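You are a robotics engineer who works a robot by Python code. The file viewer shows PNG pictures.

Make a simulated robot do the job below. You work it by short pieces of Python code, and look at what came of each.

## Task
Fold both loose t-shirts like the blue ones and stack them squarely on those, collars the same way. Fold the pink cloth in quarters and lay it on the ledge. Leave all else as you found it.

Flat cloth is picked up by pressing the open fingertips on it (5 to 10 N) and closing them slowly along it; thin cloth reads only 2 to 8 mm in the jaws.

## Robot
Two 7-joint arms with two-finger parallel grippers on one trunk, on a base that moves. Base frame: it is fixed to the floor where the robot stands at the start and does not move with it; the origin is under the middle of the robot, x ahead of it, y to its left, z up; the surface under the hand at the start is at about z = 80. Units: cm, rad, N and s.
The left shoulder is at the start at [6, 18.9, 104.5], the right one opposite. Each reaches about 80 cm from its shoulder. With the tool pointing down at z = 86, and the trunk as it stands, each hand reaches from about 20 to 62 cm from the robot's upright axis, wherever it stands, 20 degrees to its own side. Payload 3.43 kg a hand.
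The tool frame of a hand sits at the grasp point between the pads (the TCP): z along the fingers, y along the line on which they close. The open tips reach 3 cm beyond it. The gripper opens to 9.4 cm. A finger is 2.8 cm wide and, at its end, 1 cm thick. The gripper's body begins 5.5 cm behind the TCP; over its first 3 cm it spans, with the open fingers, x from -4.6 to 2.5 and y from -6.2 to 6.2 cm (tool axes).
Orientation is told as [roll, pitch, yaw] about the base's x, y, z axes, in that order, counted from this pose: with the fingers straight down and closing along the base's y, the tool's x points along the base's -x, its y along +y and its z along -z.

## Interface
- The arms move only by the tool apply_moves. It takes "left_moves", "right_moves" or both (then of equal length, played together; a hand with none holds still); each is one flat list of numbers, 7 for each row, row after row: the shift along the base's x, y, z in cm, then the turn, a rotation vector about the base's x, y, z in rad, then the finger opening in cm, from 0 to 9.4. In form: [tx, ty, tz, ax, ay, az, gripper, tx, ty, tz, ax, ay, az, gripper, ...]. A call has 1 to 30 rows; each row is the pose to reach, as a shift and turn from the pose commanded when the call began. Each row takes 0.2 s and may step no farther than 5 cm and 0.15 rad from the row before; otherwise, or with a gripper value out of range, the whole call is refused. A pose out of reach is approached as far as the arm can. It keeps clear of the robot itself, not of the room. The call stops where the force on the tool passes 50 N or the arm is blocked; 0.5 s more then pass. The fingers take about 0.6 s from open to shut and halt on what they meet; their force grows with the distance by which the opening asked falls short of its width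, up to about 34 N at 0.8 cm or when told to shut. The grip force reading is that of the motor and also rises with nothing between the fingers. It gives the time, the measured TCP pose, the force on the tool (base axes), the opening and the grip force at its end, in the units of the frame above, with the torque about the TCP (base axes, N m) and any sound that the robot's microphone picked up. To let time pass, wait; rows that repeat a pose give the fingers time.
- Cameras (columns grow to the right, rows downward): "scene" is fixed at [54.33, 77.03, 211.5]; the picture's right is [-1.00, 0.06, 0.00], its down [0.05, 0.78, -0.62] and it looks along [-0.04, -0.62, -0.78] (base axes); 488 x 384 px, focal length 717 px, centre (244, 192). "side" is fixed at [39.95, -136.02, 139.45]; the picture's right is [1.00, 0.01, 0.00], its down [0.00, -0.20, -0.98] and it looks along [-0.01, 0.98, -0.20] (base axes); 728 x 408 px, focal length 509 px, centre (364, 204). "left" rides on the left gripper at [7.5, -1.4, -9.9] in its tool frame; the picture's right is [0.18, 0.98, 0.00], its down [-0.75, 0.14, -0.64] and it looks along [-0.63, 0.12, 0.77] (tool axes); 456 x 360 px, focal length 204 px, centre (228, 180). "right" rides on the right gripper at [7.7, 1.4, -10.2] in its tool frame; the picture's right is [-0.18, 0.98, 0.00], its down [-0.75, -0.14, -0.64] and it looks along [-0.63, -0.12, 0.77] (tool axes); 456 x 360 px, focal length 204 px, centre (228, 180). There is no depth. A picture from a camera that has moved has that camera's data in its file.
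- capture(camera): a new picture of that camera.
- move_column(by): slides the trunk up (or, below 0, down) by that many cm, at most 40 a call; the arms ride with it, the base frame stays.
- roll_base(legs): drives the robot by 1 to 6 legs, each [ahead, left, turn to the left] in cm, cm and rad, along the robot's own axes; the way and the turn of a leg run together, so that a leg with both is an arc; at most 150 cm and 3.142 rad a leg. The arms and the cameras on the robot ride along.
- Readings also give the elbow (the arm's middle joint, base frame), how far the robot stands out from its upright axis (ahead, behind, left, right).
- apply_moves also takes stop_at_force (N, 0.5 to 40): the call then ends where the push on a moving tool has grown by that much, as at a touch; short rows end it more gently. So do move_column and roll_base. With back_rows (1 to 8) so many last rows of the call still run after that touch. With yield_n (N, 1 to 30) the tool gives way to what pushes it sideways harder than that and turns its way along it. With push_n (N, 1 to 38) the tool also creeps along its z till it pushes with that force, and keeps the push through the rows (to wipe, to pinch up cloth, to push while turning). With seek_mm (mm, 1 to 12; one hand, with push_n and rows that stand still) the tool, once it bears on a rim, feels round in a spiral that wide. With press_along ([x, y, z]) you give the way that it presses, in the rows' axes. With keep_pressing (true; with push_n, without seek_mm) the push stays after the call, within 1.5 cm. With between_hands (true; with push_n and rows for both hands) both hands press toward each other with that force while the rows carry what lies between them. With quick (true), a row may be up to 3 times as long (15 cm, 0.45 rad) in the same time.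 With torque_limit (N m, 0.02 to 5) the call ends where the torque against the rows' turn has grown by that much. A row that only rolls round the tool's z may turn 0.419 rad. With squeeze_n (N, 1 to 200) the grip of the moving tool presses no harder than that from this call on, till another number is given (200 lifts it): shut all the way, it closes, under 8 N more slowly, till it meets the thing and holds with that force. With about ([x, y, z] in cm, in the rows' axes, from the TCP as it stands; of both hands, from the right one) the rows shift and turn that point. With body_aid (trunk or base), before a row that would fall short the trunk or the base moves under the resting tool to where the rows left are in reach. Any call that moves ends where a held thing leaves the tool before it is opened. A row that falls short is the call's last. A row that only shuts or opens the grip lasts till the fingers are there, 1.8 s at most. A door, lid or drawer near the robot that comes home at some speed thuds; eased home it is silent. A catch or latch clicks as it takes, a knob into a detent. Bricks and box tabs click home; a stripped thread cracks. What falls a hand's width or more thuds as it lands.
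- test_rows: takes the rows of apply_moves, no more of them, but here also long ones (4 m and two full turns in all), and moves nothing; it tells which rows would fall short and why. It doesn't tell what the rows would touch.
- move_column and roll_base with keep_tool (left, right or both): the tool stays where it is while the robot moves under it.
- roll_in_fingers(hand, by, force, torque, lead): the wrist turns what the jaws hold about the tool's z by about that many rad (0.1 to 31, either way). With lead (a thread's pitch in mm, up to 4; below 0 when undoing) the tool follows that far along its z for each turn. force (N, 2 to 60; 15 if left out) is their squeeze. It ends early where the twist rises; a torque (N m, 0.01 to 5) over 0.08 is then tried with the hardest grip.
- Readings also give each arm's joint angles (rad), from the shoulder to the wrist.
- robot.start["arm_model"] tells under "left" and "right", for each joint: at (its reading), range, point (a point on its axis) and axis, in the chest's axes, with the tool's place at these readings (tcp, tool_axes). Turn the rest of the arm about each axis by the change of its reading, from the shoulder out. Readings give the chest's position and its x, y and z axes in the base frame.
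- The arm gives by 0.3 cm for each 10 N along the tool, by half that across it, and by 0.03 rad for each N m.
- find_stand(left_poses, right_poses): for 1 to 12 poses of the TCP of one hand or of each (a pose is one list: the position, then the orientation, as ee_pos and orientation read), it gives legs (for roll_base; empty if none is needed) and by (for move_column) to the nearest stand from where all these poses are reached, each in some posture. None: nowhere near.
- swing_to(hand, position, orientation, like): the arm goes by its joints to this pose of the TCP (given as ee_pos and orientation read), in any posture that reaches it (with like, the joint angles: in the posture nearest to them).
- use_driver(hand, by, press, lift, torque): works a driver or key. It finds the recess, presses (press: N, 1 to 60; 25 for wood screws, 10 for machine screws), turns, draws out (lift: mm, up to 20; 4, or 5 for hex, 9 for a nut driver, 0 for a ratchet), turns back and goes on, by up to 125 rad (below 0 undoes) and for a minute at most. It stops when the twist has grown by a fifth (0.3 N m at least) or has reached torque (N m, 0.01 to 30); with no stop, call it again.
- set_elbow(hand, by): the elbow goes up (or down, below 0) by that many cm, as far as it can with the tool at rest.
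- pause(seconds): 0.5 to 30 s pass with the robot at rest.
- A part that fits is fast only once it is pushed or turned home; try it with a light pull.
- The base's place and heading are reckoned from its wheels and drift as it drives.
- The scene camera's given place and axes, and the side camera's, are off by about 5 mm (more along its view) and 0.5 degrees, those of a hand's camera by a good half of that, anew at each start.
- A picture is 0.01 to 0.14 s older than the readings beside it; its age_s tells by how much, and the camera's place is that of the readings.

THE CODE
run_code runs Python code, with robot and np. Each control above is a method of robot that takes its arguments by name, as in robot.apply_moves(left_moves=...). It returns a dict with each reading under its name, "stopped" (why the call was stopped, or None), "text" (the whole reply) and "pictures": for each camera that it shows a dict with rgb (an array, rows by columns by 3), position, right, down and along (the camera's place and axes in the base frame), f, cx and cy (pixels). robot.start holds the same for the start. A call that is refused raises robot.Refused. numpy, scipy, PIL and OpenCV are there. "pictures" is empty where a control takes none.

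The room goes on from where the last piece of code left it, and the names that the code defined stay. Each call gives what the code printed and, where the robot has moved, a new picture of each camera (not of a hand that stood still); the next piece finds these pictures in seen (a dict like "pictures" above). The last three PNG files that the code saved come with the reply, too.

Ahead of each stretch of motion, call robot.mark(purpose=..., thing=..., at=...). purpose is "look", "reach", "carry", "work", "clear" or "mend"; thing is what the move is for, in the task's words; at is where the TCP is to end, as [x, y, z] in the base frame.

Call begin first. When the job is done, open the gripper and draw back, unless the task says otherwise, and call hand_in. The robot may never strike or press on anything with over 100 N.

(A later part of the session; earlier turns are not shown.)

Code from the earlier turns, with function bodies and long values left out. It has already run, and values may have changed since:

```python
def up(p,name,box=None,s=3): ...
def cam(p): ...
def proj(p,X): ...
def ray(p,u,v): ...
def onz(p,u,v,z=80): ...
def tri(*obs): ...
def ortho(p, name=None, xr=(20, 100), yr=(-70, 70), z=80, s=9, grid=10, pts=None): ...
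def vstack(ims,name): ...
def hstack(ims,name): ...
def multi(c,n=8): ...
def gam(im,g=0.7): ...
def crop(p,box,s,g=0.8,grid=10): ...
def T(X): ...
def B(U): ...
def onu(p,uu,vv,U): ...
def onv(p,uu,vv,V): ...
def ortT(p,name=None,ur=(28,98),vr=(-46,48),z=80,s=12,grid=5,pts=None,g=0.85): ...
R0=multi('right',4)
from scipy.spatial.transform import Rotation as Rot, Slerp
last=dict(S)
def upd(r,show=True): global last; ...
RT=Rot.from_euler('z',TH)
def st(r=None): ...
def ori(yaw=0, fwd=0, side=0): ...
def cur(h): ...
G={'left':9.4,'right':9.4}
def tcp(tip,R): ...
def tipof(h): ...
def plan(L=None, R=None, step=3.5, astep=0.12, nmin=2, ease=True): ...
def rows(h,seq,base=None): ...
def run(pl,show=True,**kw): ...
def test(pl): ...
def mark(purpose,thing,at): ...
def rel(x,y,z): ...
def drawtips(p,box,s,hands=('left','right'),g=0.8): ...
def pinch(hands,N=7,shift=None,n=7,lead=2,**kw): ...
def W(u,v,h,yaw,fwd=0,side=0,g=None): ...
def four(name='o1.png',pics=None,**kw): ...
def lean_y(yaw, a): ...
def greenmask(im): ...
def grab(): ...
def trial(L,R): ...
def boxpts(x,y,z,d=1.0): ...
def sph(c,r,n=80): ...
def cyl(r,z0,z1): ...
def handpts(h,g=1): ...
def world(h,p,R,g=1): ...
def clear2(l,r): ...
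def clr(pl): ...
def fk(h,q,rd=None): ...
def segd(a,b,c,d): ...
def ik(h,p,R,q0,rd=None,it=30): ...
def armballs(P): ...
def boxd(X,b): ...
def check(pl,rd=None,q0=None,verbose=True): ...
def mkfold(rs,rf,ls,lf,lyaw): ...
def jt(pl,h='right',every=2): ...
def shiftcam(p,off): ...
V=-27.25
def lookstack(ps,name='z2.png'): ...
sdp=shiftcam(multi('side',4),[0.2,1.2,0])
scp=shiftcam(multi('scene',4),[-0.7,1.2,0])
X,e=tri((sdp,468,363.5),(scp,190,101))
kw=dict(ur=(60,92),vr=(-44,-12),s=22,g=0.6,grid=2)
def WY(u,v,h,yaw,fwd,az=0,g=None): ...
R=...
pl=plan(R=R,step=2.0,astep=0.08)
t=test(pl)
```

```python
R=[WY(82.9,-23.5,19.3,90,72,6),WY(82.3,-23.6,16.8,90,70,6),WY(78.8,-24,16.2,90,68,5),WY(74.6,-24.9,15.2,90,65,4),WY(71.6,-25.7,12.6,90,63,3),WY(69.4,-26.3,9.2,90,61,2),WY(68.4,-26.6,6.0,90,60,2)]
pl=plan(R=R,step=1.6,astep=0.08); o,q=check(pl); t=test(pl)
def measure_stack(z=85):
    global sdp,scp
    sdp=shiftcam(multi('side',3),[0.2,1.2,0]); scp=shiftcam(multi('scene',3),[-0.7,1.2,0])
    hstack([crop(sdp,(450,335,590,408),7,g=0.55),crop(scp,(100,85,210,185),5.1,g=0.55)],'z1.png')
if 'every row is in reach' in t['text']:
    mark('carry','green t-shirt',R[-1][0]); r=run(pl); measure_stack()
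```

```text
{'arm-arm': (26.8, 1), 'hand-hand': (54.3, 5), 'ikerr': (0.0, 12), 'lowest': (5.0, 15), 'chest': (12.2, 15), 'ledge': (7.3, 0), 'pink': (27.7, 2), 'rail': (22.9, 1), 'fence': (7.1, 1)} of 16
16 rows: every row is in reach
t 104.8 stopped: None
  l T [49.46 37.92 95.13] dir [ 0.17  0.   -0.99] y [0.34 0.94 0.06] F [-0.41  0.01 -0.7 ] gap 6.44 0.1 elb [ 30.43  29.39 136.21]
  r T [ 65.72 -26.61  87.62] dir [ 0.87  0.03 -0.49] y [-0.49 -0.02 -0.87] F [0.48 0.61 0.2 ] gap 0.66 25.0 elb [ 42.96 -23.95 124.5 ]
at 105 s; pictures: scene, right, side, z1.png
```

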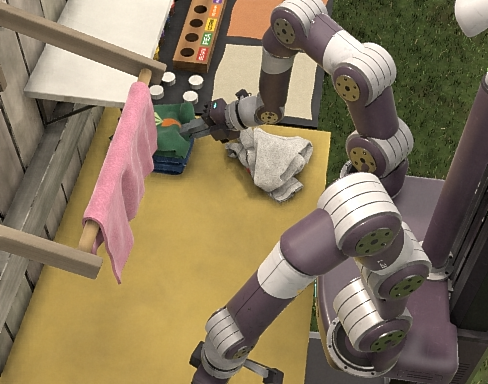

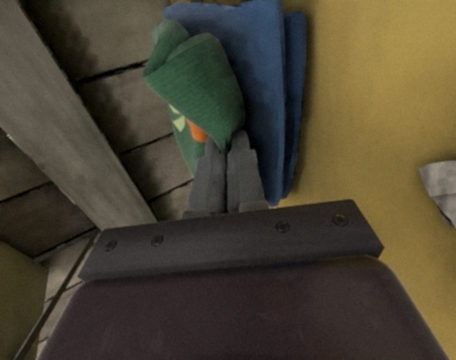

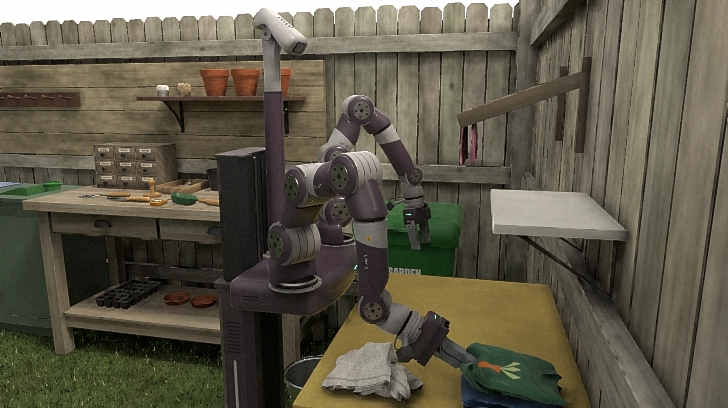

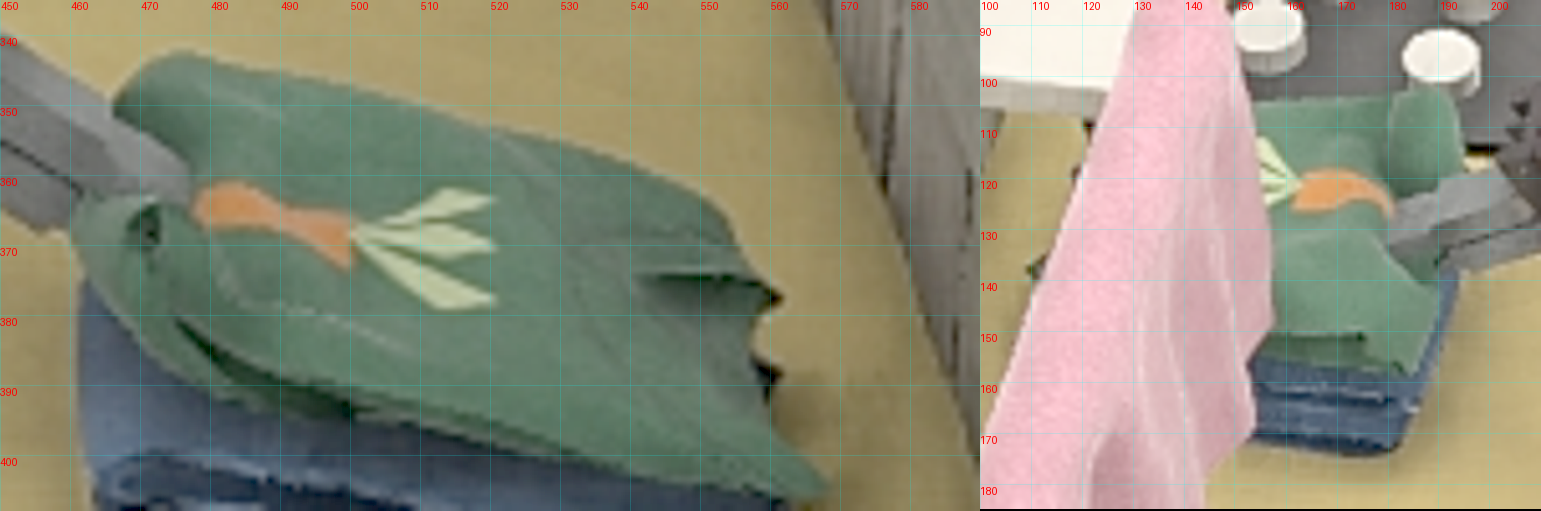

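```python
mark('clear','green t-shirt',[60,-26.8,93])
r=run(plan(R=[WY(68.2,-26.6,6.1,90,60,2,g=2.6)],step=0.5,nmin=3),show=False)
R=[WY(65,-26.7,6.6,90,59,2,g=3),WY(62.5,-26.8,8.5,90,55,1,g=3),WY(62,-27,12,85,45,0,g=3)]
pl=plan(R=R,step=2.2); check(pl); r=run(pl); measure_stack()
```

```text
{'arm-arm': (26.8, 0), 'hand-hand': (54.4, 5), 'ikerr': (0.0, 0), 'lowest': (4.2, 0), 'chest': (9.0, 2), 'ledge': (17.9, 5), 'pink': (32.8, 0), 'rail': (28.3, 0), 'fence': (22.1, 0)} of 6
t 107.4 stopped: None
  l T [49.44 37.92 95.14] dir [ 0.17  0.   -0.99] y [0.34 0.94 0.06] F [-0.51 -0.01 -0.6 ] gap 6.44 0.0 elb [ 30.43  29.39 136.21]
  r T [ 59.81 -26.99  94.2 ] dir [ 0.71  0.   -0.71] y [-0.7   0.09 -0.7 ] F [ 0.11  0.43 -0.3 ] gap 2.96 0.0 elb [ 35.41 -19.86 133.19]
at 107 s; pictures: scene, right, side, z1.png
```

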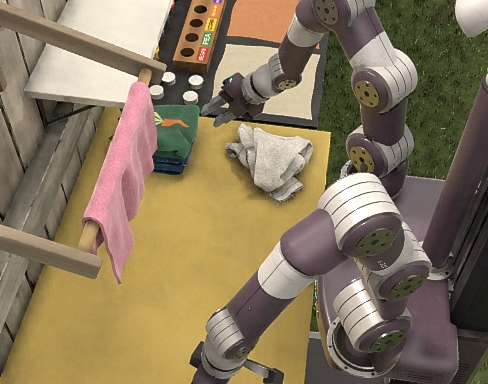

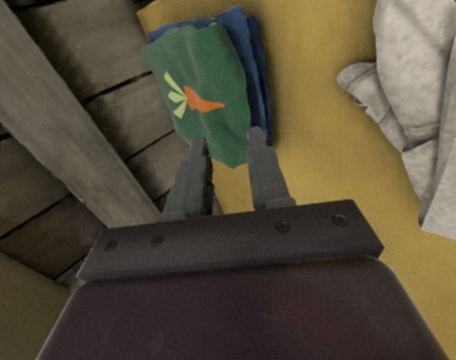

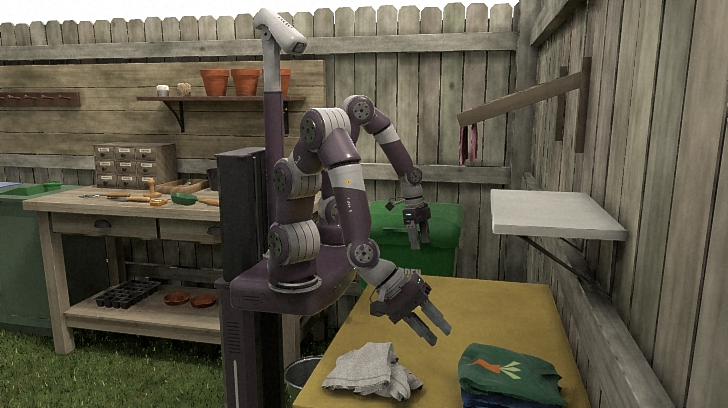

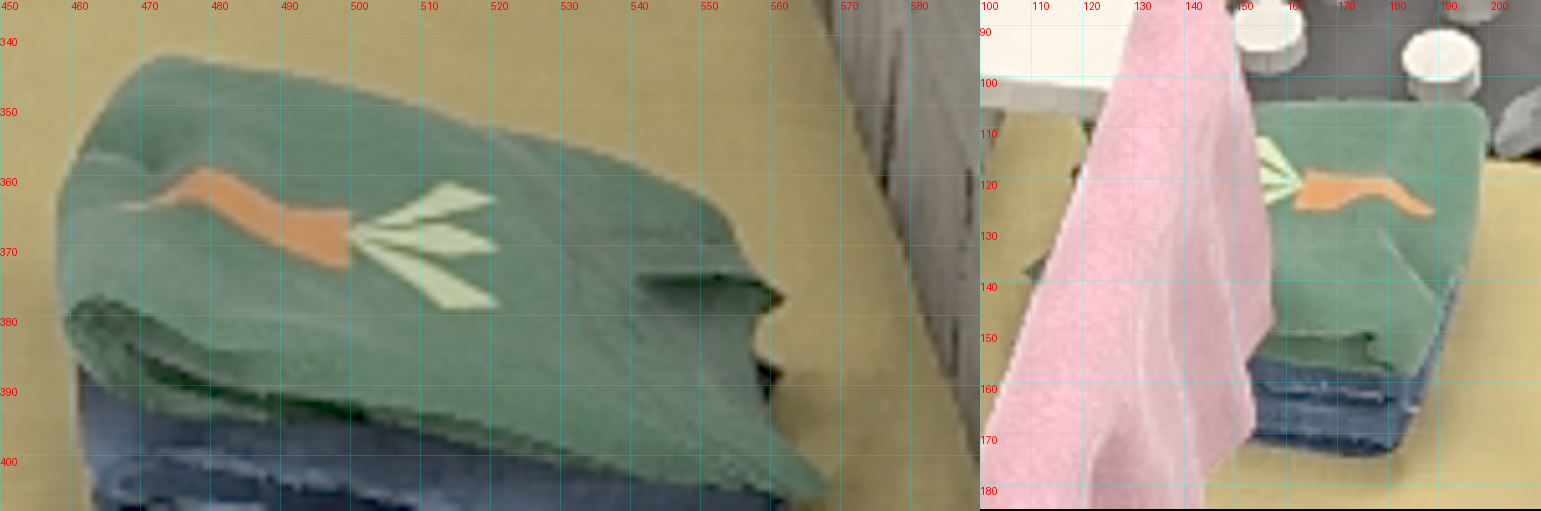

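```python
for n,a,b in (('carrot top',(499.5,368),(163,121.5)),('carrot bend',(479,361),(180,121.5)),('carrot tip',(466,364.5),(189,127)),('collar left',(561.5,377.5),(109.5,138))):
    X,e=tri((sdp,*a),(scp,*b)); print(n,T(X),e)
R=[W(65,-27.3,12,45,38,0,g=6),W(68.8,-27.3,10.5,0,30,0,g=8.6),W(69.3,-27.3,8,0,30,0,g=8.6)]
pl=plan(R=R); o,q=check(pl); t=test(pl); print(q['right'])
```

```text
carrot top [ 73.53 -28.73  87.64] [0.01, 0.01]
carrot bend [ 69.41 -28.52  88.51] [0.16, 0.16]
carrot tip [ 67.08 -28.18  87.3 ] [0.01, 0.01]
collar left [ 85.93 -24.23  84.62] [0.05, 0.05]
{'arm-arm': (26.8, 14), 'hand-hand': (54.3, 1), 'ikerr': (0.0, 9), 'lowest': (7.4, 14), 'chest': (14.3, 0), 'ledge': (9.9, 13), 'pink': (29.3, 14), 'rail': (24.2, 14), 'fence': (20.0, 14)} of 15
15 rows: every row is in reach
[ 0.44  0.66 -0.15  2.13 -1.65 -0.21  1.27]
at 107 s; pictures: scene, side
```

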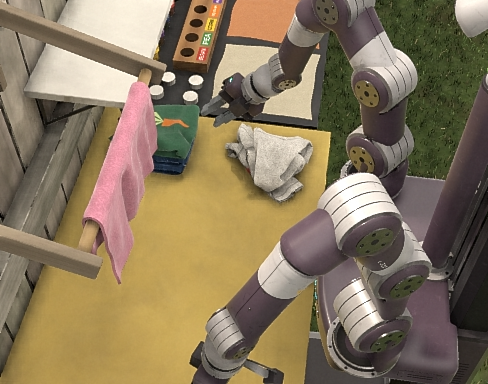

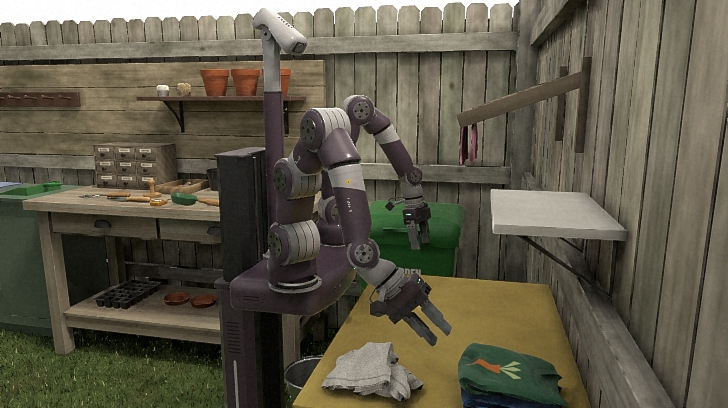

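```python
R=[W(63.5,-27,12,65,42,-15,g=5),W(66.5,-27.3,11.5,30,27,-9,g=7),W(69.2,-27.5,10,0,12,0,g=7.5),W(69.4,-27.5,7.5,0,12,0,g=7.5)]
pl=plan(R=R); o,q=check(pl); t=test(pl); jt(pl,every=3)
def press(h,dz,N=8,step=0.6,back=None):
    n=int(np.ceil(dz/step)); mv=[]
    for i in range(1,n+1): mv+=[0,0,-dz*i/n,0,0,0,G[h]]
    r=upd(robot.apply_moves(**{h+'_moves':[float(x) for x in mv]},stop_at_force=N)); print('tip',tipof(h)); return r
if 'every row is in reach' in t['text'] and min(o['ledge'])>1.5:
    mark('work','green t-shirt, press the fold flat',[69,-27.5,87.5]); r=run(pl); r=press('right',4.5,9); print(last['right_joint angles'])
    measure_stack()
```

```text
{'arm-arm': (25.8, 3), 'hand-hand': (49.2, 3), 'ikerr': (0.0, 8), 'lowest': (7.3, 15), 'chest': (13.7, 1), 'ledge': (2.7, 14), 'pink': (27.7, 15), 'rail': (22.7, 15), 'fence': (18.3, 15)} of 16
16 rows: every row is in reach
0 [ 0.6   0.11  0.46  2.23 -0.82 -0.52 -1.13] 0.0 [ 35. -19. 133.]
3 [ 0.38  0.03  0.58  2.14 -0.06 -0.36 -1.4 ] 0.0 [ 36. -16. 133.]
6 [ 0.36  0.11  0.49  2.02  0.09 -0.09 -1.22] 0.0 [ 37. -17. 133.]
9 [ 0.36  0.27  0.32  1.92  0.1   0.17 -0.92] 0.0 [ 39. -17. 132.]
12 [ 0.37  0.43  0.23  1.73  0.09  0.46 -0.6 ] 0.0 [ 42. -19. 131.]
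15 [ 0.38  0.57  0.21  1.62  0.14  0.55 -0.49] 0.0 [ 45. -20. 128.]
t 111.0 stopped: None
  l T [49.47 37.92 95.14] dir [ 0.17  0.   -0.99] y [0.34 0.94 0.06] F [-0.39 -0.08 -0.4 ] gap 6.44 0.1 elb [ 30.34  29.37 136.21]
  r T [ 68.84 -27.59  90.52] dir [ 0.2  -0.   -0.98] y [0. 1. 0.] F [-0.15 -0.24 -0.3 ] gap 7.53 0.1 elb [ 45.24 -19.88 128.3 ]
t 113.1 stopped: stopped in row 7 (right hand): the force on the tool changed by as much as was asked; the commanded pose now lies on the row's line, as far along as the tool got
  l T [49.45 37.96 95.13] dir [ 0.17  0.   -0.99] y [0.34 0.94 0.06] F [-0.2  -0.04 -0.6 ] gap 6.44 0.0 elb [ 30.35  29.37 136.11]
  r T [ 68.84 -27.52  88.26] dir [ 0.2   0.   -0.98] y [-0.  1.  0.] F [0.06 0.22 3.5 ] gap 7.53 0.2 elb [ 46.15 -20.31 127.11]
tip [ 69.44 -27.52  85.32]
[0.379, 0.623, 0.204, 1.628, 0.154, 0.501, -0.501]
at 113 s; pictures: scene, right, side, z1.png
```

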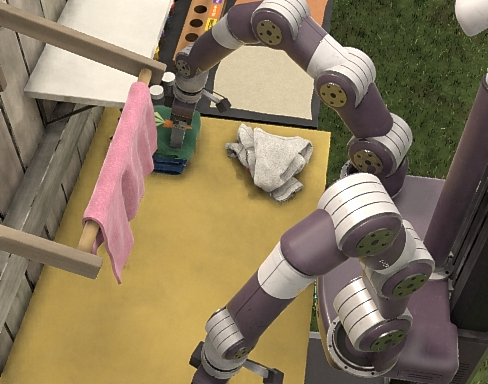

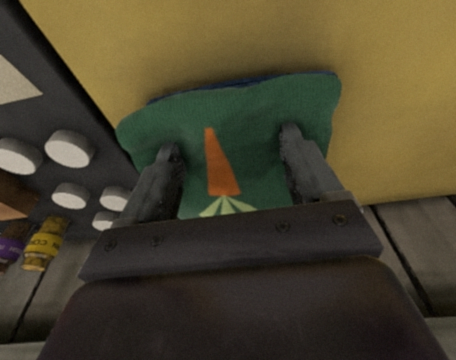

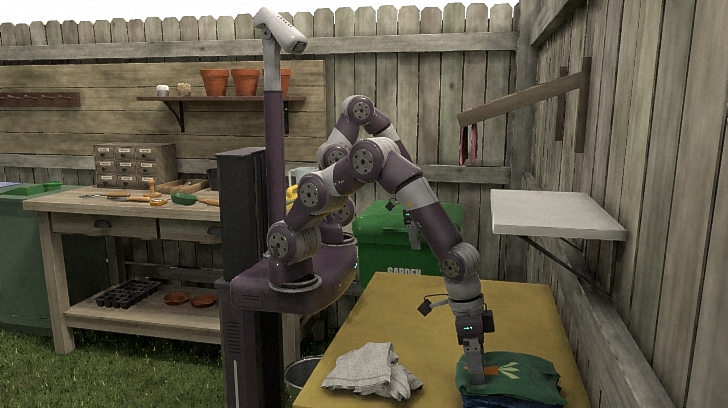

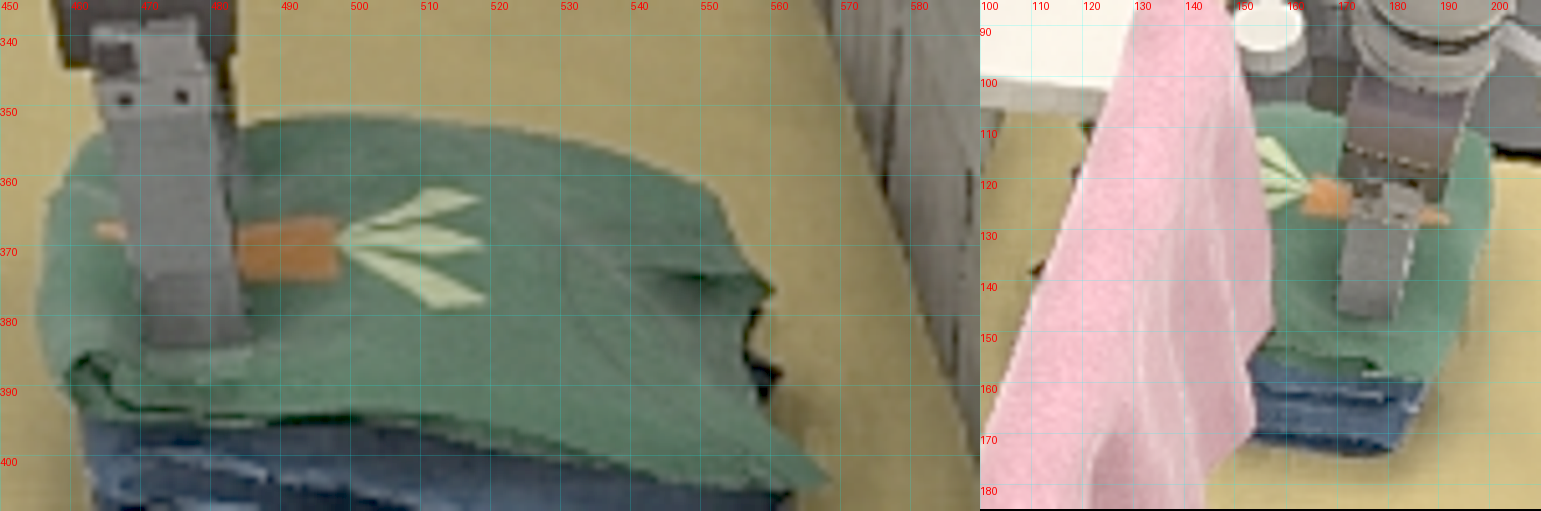

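```python
R=[W(69,-27.5,8.5,0,12,0),W(62,-29,13,25,10,-2,g=8),W(52,-31,16,75,3,0,g=9),W(49,-31.5,16.5,90,0,0,g=9)]
pl=plan(R=R); o,q=check(pl); t=test(pl)
if 'every row is in reach' in t['text'] and min(o['ledge'])>1.5:
    mark('reach','grey t-shirt',R[-1][0]); r=run(pl); measure_stack()
    H1=multi('right',6); crop(H1,(90,0,390,220),4.5,g=1.1,grid=0).save('z2.png')
    for n,a,b in (('carrot top',(498,369),(164,122)),):
        X,e=tri((sdp,*a),(scp,*b)); print(n,T(X),e)
```

```text
{'arm-arm': (26.5, 15), 'hand-hand': (56.0, 5), 'ikerr': (0.0, 14), 'lowest': (6.7, 0), 'chest': (15.0, 15), 'ledge': (3.1, 1), 'pink': (27.6, 0), 'rail': (22.6, 0), 'fence': (18.3, 0)} of 16
16 rows: every row is in reach
t 116.8 stopped: None
  l T [49.43 37.93 95.15] dir [ 0.17  0.   -0.99] y [0.34 0.94 0.06] F [ 0.06  0.22 -0.7 ] gap 6.44 0.2 elb [ 30.33  29.35 136.21]
  r T [ 48.94 -31.53  99.4 ] dir [-0.  0. -1.] y [-1.  0.  0.] F [-0.08  0.39 -0.1 ] gap 8.97 0.0 elb [ 31.79 -17.68 135.99]
carrot top [ 73.28 -28.79  87.43] [0.02, 0.02]
at 117 s; pictures: scene, right, side, z1.png, z2.png
```

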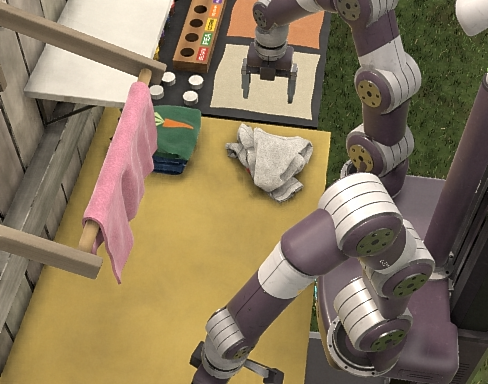

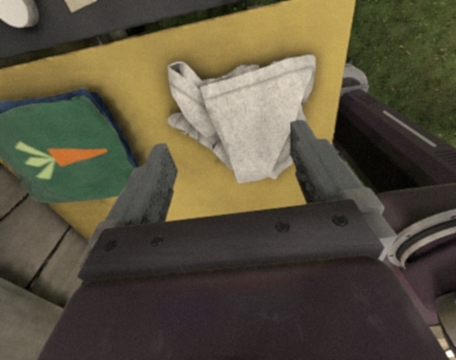

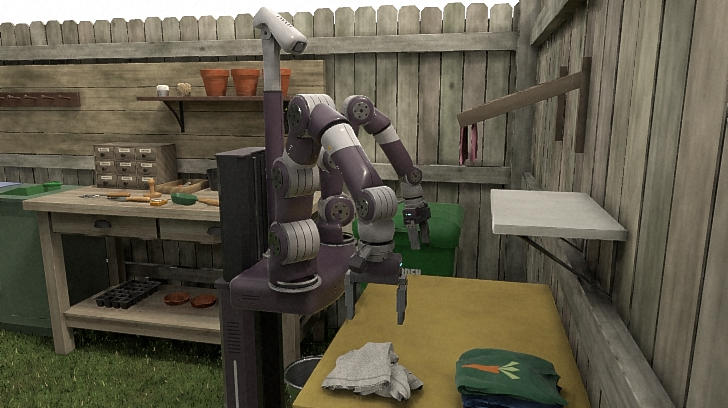

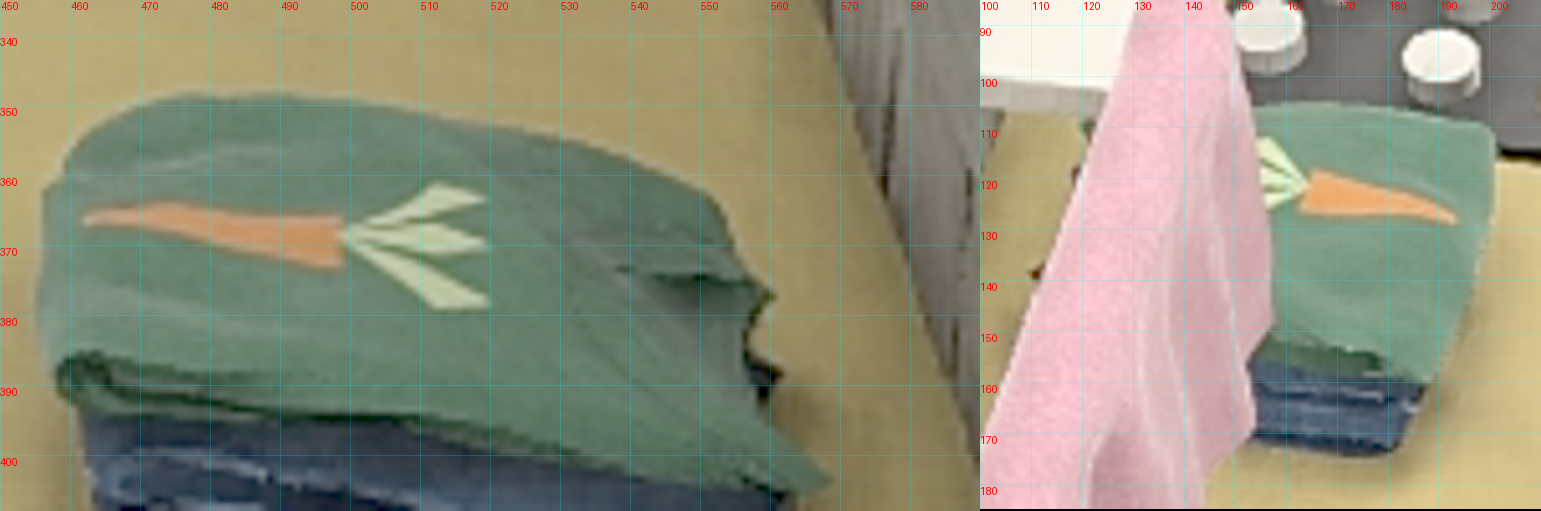

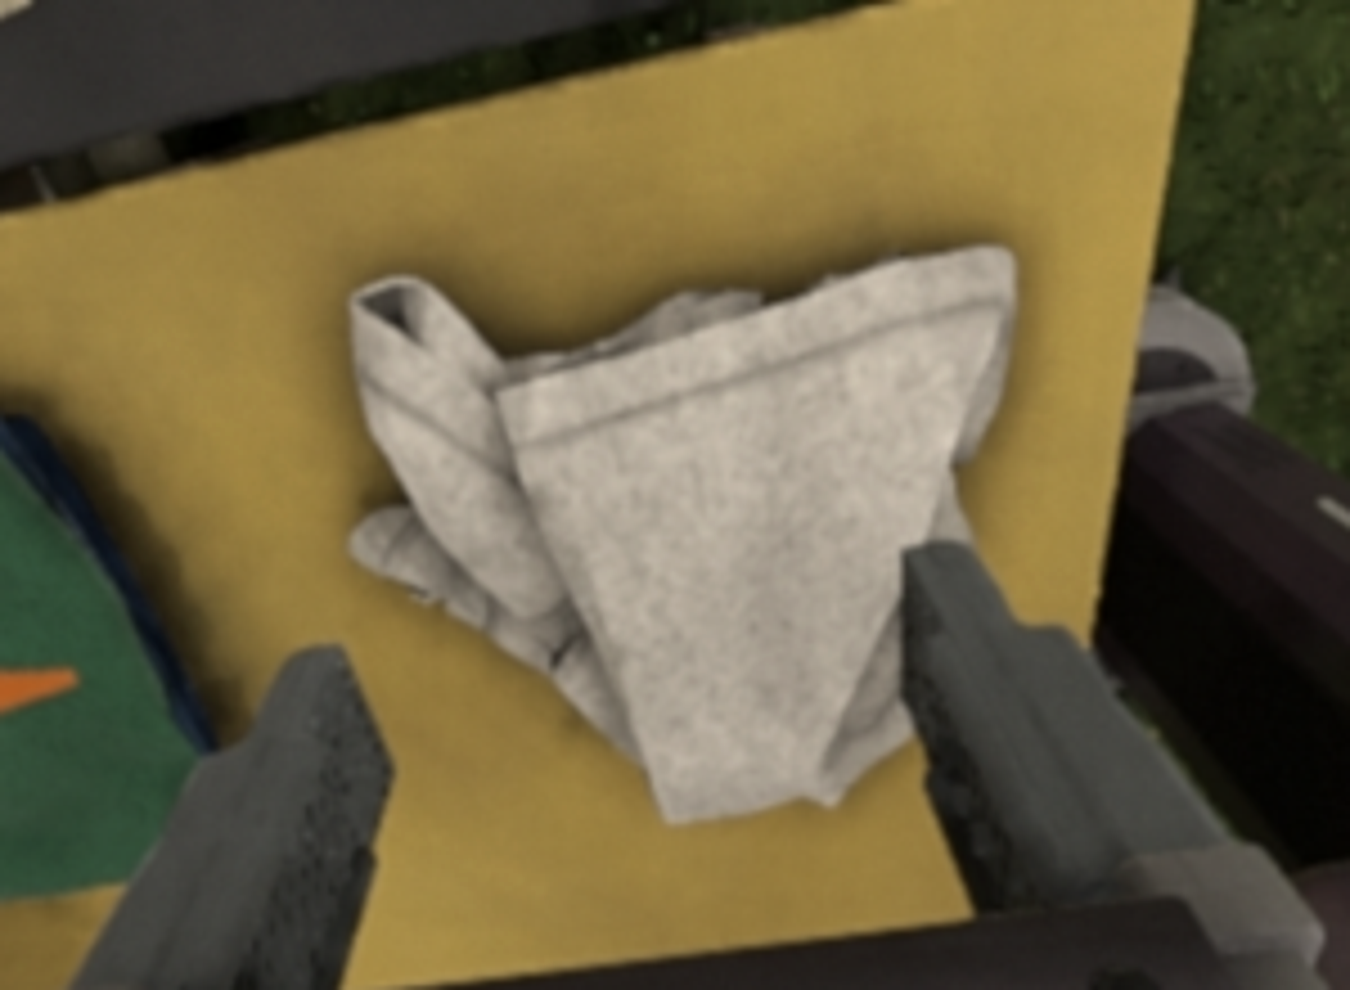

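```python
def enh(p,box,s,lo=60,hi=240,grid=10):
    q=dict(p); a=np.asarray(p['rgb']).astype(float); q['rgb']=np.clip((a-lo)/(hi-lo)*255,0,255).astype(np.uint8)
    return crop(q,box,s,g=1.0,grid=grid)
sdp=shiftcam(multi('side',8),[0.2,1.2,0]); scp=shiftcam(multi('scene',8),[-0.7,1.2,0])
enh(scp,(218,116,322,208),13,50,250).save('z1.png')
enh(R0,(25,90,185,210),8,40,200).save('z2.png')
enh(sdp,(315,335,430,408),12,20,190).save('z3.png')
```

```text
at 117 s; pictures: z1.png, z2.png, z3.png
```

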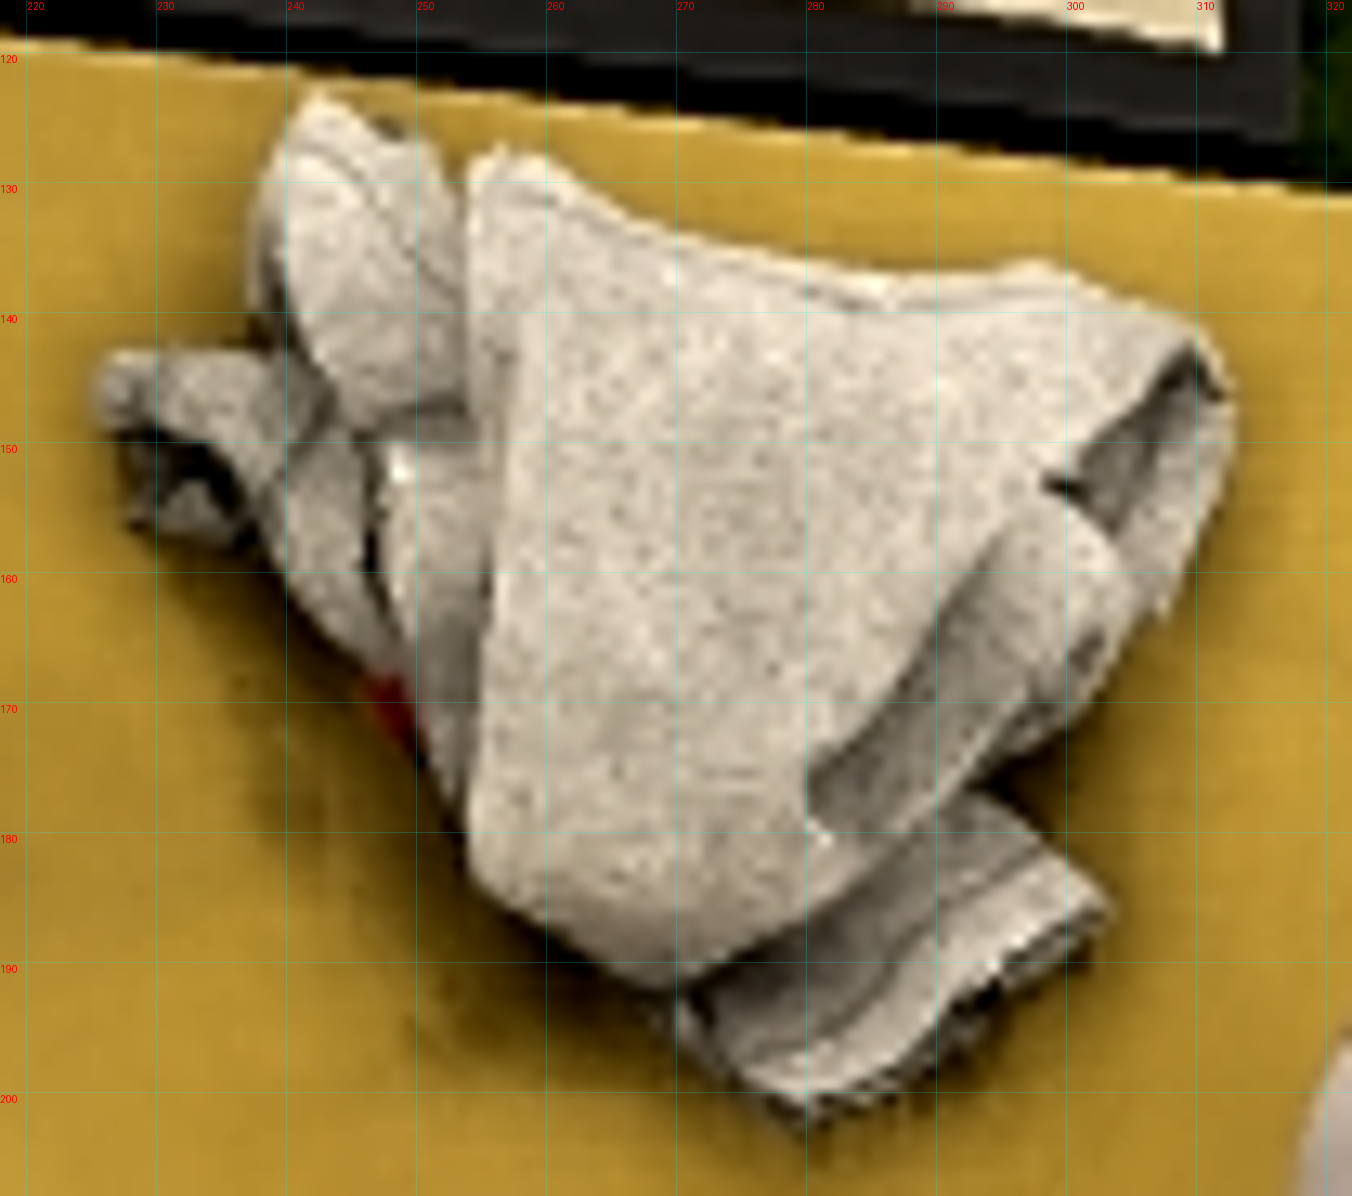

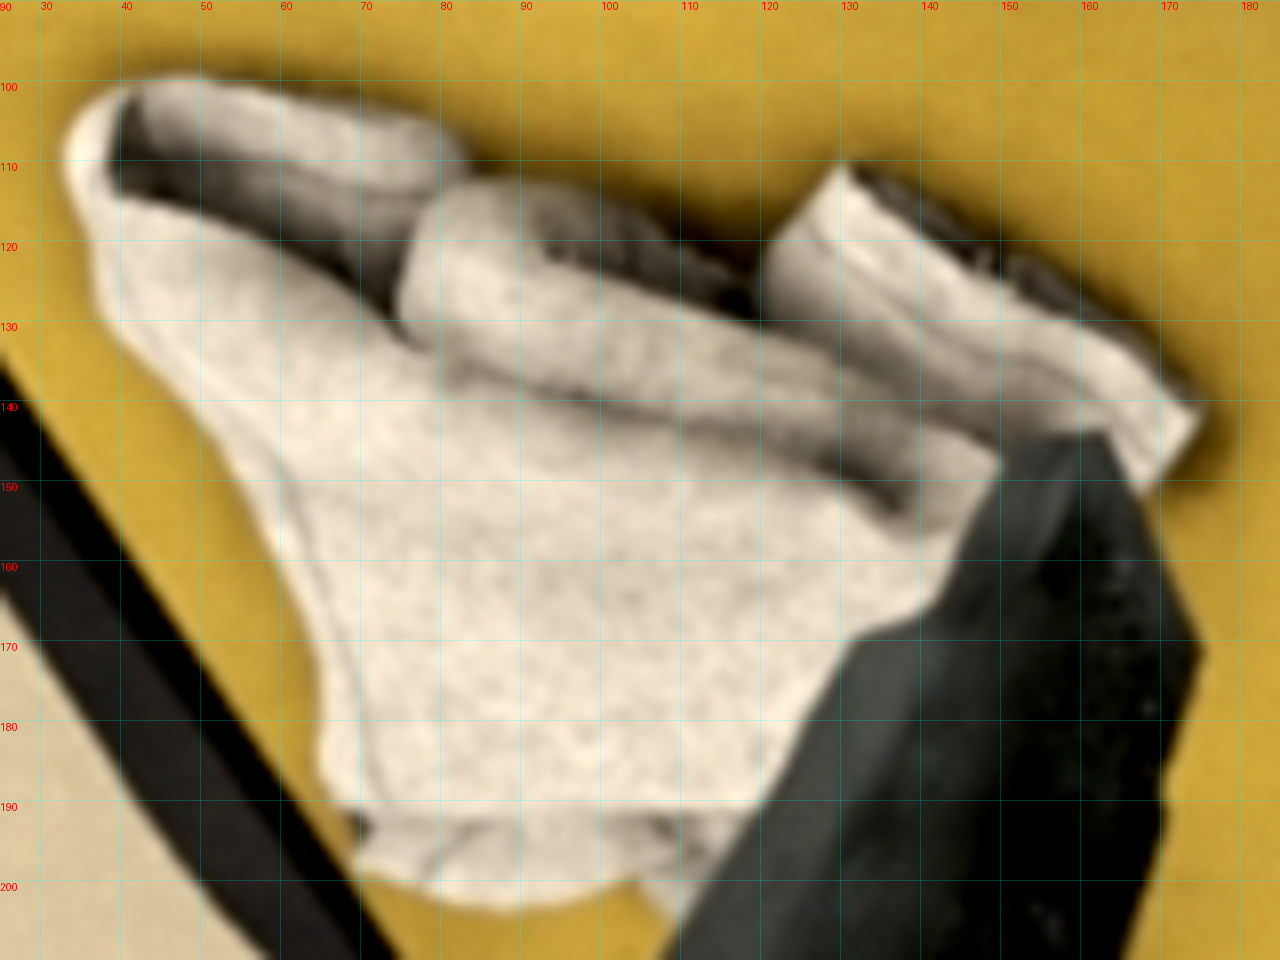

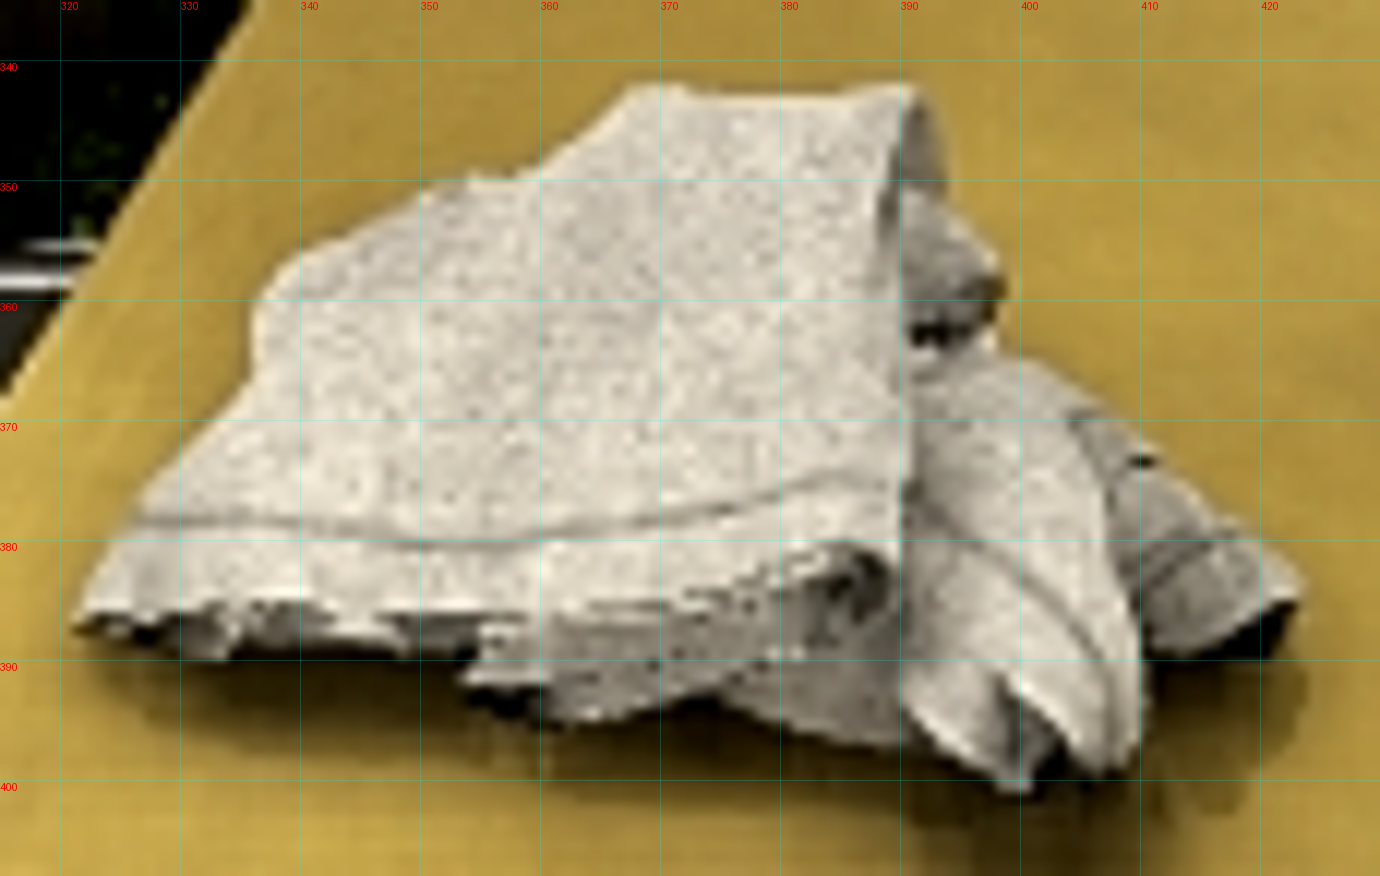

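```python
def c2(x,y): return (90+x/4.5,y/4.5)
pts={'piece A tip':[(H1,*c2(355,295)),(scp,242.5,123.5),(sdp,407,398.5)],
 'piece A tip2':[(H1,*c2(420,280)),(scp,250,126.5),(sdp,400,400.5)],
 'piece A base':[(H1,*c2(535,615)),(scp,246,149)],
 'piece B tip':[(H1,*c2(350,545)),(scp,225.5,146),(sdp,423.5,384)],
 'hem far corner':[(H1,*c2(497,390)),(scp,255,128),(sdp,390,381)],
 'hem near corner':[(H1,*c2(1010,255)),(scp,311,142),(sdp,321,387)],
 'sleeve c1':[(R0,130,110),(scp,303.5,186)],'sleeve c2':[(R0,175,141),(scp,280,201)],
 'top':[(H1,*c2(670,822)),(sdp,391,342),(scp,255,180)]}
for n,o in pts.items():
    X,e=tri(*o); print(n,T(X),e)
```

```text
piece A tip [ 55.62 -35.53  82.69] [0.32, 0.38, 0.69]
piece A tip2 [ 53.99 -35.44  81.99] [0.31, 0.65, 0.96]
piece A base [ 52.87 -26.31  83.79] [0.13, 0.13]
piece B tip [ 58.49 -28.52  81.77] [0.29, 0.17, 0.36]
hem far corner [ 52.09 -32.96  84.4 ] [0.14, 0.34, 0.45]
hem near corner [ 38.07 -33.06  81.36] [0.11, 0.26, 0.15]
sleeve c1 [ 38.43 -19.24  81.35] [0.24, 0.24]
sleeve c2 [ 43.25 -13.59  81.64] [0.08, 0.08]
top [ 49.78 -16.92  84.21] [0.41, 0.46, 0.32]
at 117 s; pictures: none, as the robot has not moved
```

```python
import copy
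def stand(du=0,dv=0,dz=0,dth=0):
    rd=dict(last); rd['chest position']=(np.array(last['chest position'])+B([du,dv,dz])).tolist()
    rd['chest axes']=(Rot.from_euler('z',dth).apply(np.array(last['chest axes']))).tolist(); return rd
def simplan(rd,L=None,R=None,start=None,**kw):
    global last
    keep=last; last=dict(rd)
    try:
        for h in ('left','right'):
            P,_,Rr=fk(h,(start or {}).get(h,rd[h+'_joint angles']),rd); last[h+'_ee_pos']=B(P[7]); last[h+'_orientation']=(RT*Rr).as_euler('xyz')
        pl=plan(L=L,R=R,**kw); return check(pl,rd,q0=start)
    finally: last=keep
print(T(last['chest position']))
LP=[W(44,10,14,20,8,-5),W(42.3,-17,9,45,5,-8),W(42.3,-17,0.5,45,0,0)]
RP=[W(53,-33,15,95),W(55,-33.5,9,100),W(55,-33.5,0.5,100)]
LH=[W(42,-13,12,40,10,-8),W(42,5,30,15,30,-10),W(40,27,44,0,45,0)]
RH=[W(52,-31,12,100,10,0),W(44,-22,30,95,30,0),W(40,-7,44,90,45,0)]
LL=[W(37,27,38,0,45,0),W(55,27,20,0,45,0),W(70,27,3,0,35,0)]
RL=[W(37,-7,38,90,45,0),W(55,-7,20,90,45,0),W(70,-7,3,90,35,0)]
for du,dz in ((-10,0),(-10,10),(-12,15),(-14,8)):
    rd=stand(du,0,dz); print('stand',du,dz)
    o,q=simplan(rd,LP,RP); o,q=simplan(rd,LH,RH,start=q); print(q); o,q=simplan(rd,LL,RL,start=q)
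```

```text
[ 18.45   7.02 106.01]
stand -10 0
{'arm-arm': (4.6, 19), 'hand-hand': (10.6, 19), 'ikerr': (0.0, 8), 'lowest': (0.6, 19), 'chest': (8.8, 0), 'ledge': (10.7, 15), 'pink': (16.7, 9), 'rail': (20.8, 8), 'fence': (29.2, 16)} of 20
{'arm-arm': (4.8, 0), 'hand-hand': (10.6, 0), 'ikerr': (3.2, 19), 'lowest': (2.1, 0), 'chest': (10.8, 2), 'ledge': (14.8, 0), 'pink': (19.0, 13), 'rail': (20.0, 19), 'fence': (29.7, 0)} of 20
{'left': array([ 0.1 , -0.31, -0.45,  2.23,  0.08,  0.96, -0.12]), 'right': array([-0.39, -0.31, -0.45,  2.25, -0.32,  0.96, -1.09])}
{'arm-arm': (21.2, 3), 'hand-hand': (24.0, 0), 'ikerr': (5.8, 2), 'lowest': (-0.1, 17), 'chest': (13.6, 7), 'ledge': (14.9, 17), 'pink': (9.6, 17), 'rail': (16.5, 17), 'fence': (16.0, 17)} of 18
stand -10 10
{'arm-arm': (5.3, 17), 'hand-hand': (10.6, 19), 'ikerr': (0.0, 8), 'lowest': (0.6, 19), 'chest': (7.2, 1), 'ledge': (10.7, 15), 'pink': (16.8, 8), 'rail': (19.8, 7), 'fence': (29.2, 17)} of 20
{'arm-arm': (5.6, 0), 'hand-hand': (10.6, 0), 'ikerr': (3.6, 19), 'lowest': (2.1, 0), 'chest': (7.1, 6), 'ledge': (14.8, 0), 'pink': (19.0, 13), 'rail': (20.0, 19), 'fence': (29.7, 0)} of 20
{'left': array([ 0.14, -0.31, -0.45,  2.57,  0.18,  0.68, -0.25]), 'right': array([-0.52, -0.31, -0.45,  2.57, -0.54,  0.81, -0.76])}
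{'arm-arm': (19.9, 3), 'hand-hand': (23.5, 0), 'ikerr': (7.2, 3), 'lowest': (-0.1, 17), 'chest': (5.7, 6), 'ledge': (14.1, 17), 'pink': (9.6, 17), 'rail': (16.4, 17), 'fence': (16.0, 17)} of 18
stand -12 15
{'arm-arm': (6.0, 18), 'hand-hand': (10.6, 20), 'ikerr': (0.0, 9), 'lowest': (0.6, 20), 'chest': (7.0, 1), 'ledge': (10.7, 16), 'pink': (16.8, 9), 'rail': (18.9, 8), 'fence': (29.2, 17)} of 21
{'arm-arm': (6.5, 1), 'hand-hand': (10.6, 0), 'ikerr': (3.6, 19), 'lowest': (2.1, 0), 'chest': (6.9, 9), 'ledge': (14.8, 0), 'pink': (19.0, 13), 'rail': (20.0, 19), 'fence': (29.7, 0)} of 20
{'left': array([ 0.1 , -0.31, -0.25,  2.56,  0.17,  0.49, -0.23]), 'right': array([-0.43, -0.31, -0.22,  2.57, -0.61,  0.57, -0.68])}
{'arm-arm': (20.5, 2), 'hand-hand': (23.4, 0), 'ikerr': (6.5, 2), 'lowest': (-0.1, 17), 'chest': (3.2, 4), 'ledge': (14.4, 17), 'pink': (9.6, 17), 'rail': (16.5, 17), 'fence': (16.0, 17)} of 18
stand -14 8
{'arm-arm': (6.5, 18), 'hand-hand': (10.6, 19), 'ikerr': (0.0, 8), 'lowest': (0.6, 19), 'chest': (8.3, 1), 'ledge': (10.7, 15), 'pink': (16.8, 9), 'rail': (20.6, 7), 'fence': (29.2, 17)} of 20
{'arm-arm': (6.7, 0), 'hand-hand': (10.6, 0), 'ikerr': (0.5, 19), 'lowest': (2.1, 0), 'chest': (11.6, 6), 'ledge': (14.8, 0), 'pink': (19.0, 13), 'rail': (20.0, 19), 'fence': (29.7, 0)} of 20
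{'left': array([ 0.08, -0.31, -0.45,  2.54,  0.11,  0.6 , -0.15]), 'right': array([-0.35, -0.31, -0.45,  2.55, -0.42,  0.65, -0.97])}
{'arm-arm': (23.0, 2), 'hand-hand': (24.2, 4), 'ikerr': (4.3, 2), 'lowest': (-0.1, 16), 'chest': (9.5, 4), 'ledge': (14.7, 16), 'pink': (9.7, 16), 'rail': (16.6, 16), 'fence': (16.0, 16)} of 17
at 117 s; pictures: none, as the robot has not moved
```

```python
mark('reach','grey t-shirt',[49,-31.5,99.4])
r=upd(robot.roll_base(legs=[[-12,0,0]],keep_tool='both'),False); print(r['stopped'])
r=upd(robot.move_column(by=12,keep_tool='both')); print(T(last['chest position']))
LP=[W(45,14,13,10,8,-5,g=5),W(42.5,-10,11,38,4,-6,g=4.2),W(41.8,-16.8,7.5,45,0,-3,g=4)]
RP=[W(52,-32,14.5,93,g=8),W(54.5,-33,11,98,g=6.5),W(55,-33.3,8,100,g=5.5)]
pl=plan(L=LP,R=RP,step=4); o,q=check(pl); t=test(pl)
if 'every row is in reach' in t['text'] and min(o['arm-arm'])>3.5:
    mark('reach','grey t-shirt, sleeve and shoulder',LP[-1][0]); r=run(pl)
    H2=multi('right',6); H3=multi('left',6)
    enh(H2,(90,0,370,220),4.5,30,215,grid=20).save('z1.png'); enh(H3,(90,0,370,220),4.5,30,215,grid=20).save('z2.png')
```

```text
None
t 122.0 stopped: None
  l T [50.   37.83 95.03] dir [ 0.17  0.   -0.98] y [0.34 0.94 0.06] F [-0.18  0.37 -0.4 ] gap 6.44 0.0 elb [ 33.49  33.31 139.01]
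  r T [ 49.39 -31.53  99.32] dir [-0.    0.01 -1.  ] y [-1.  0.  0.] F [-0.22  0.06 -0.5 ] gap 8.97 0.0 elb [ 32.75 -22.67 139.8 ]
[  7.04   7.   117.81]
{'arm-arm': (5.9, 15), 'hand-hand': (11.3, 15), 'ikerr': (0.0, 8), 'lowest': (7.4, 15), 'chest': (10.9, 8), 'ledge': (11.1, 13), 'pink': (11.9, 0), 'rail': (16.0, 0), 'fence': (30.1, 15)} of 16
16 rows: every row is in reach
t 126.2 stopped: None
  l T [ 41.8  -16.6   90.67] dir [-0.   -0.05 -1.  ] y [-0.7   0.71 -0.04] F [-0.04  0.2  -0.2 ] gap 4.13 0.1 elb [ 29.85   1.46 129.38]
  r T [ 55.03 -33.35  91.16] dir [-0.  0. -1.] y [-0.99 -0.17  0.  ] F [ 0.   0.  -0.7] gap 5.5 0.1 elb [ 38.17 -24.68 131.7 ]
at 126 s; pictures: scene, right, left, side, z1.png, z2.png
```

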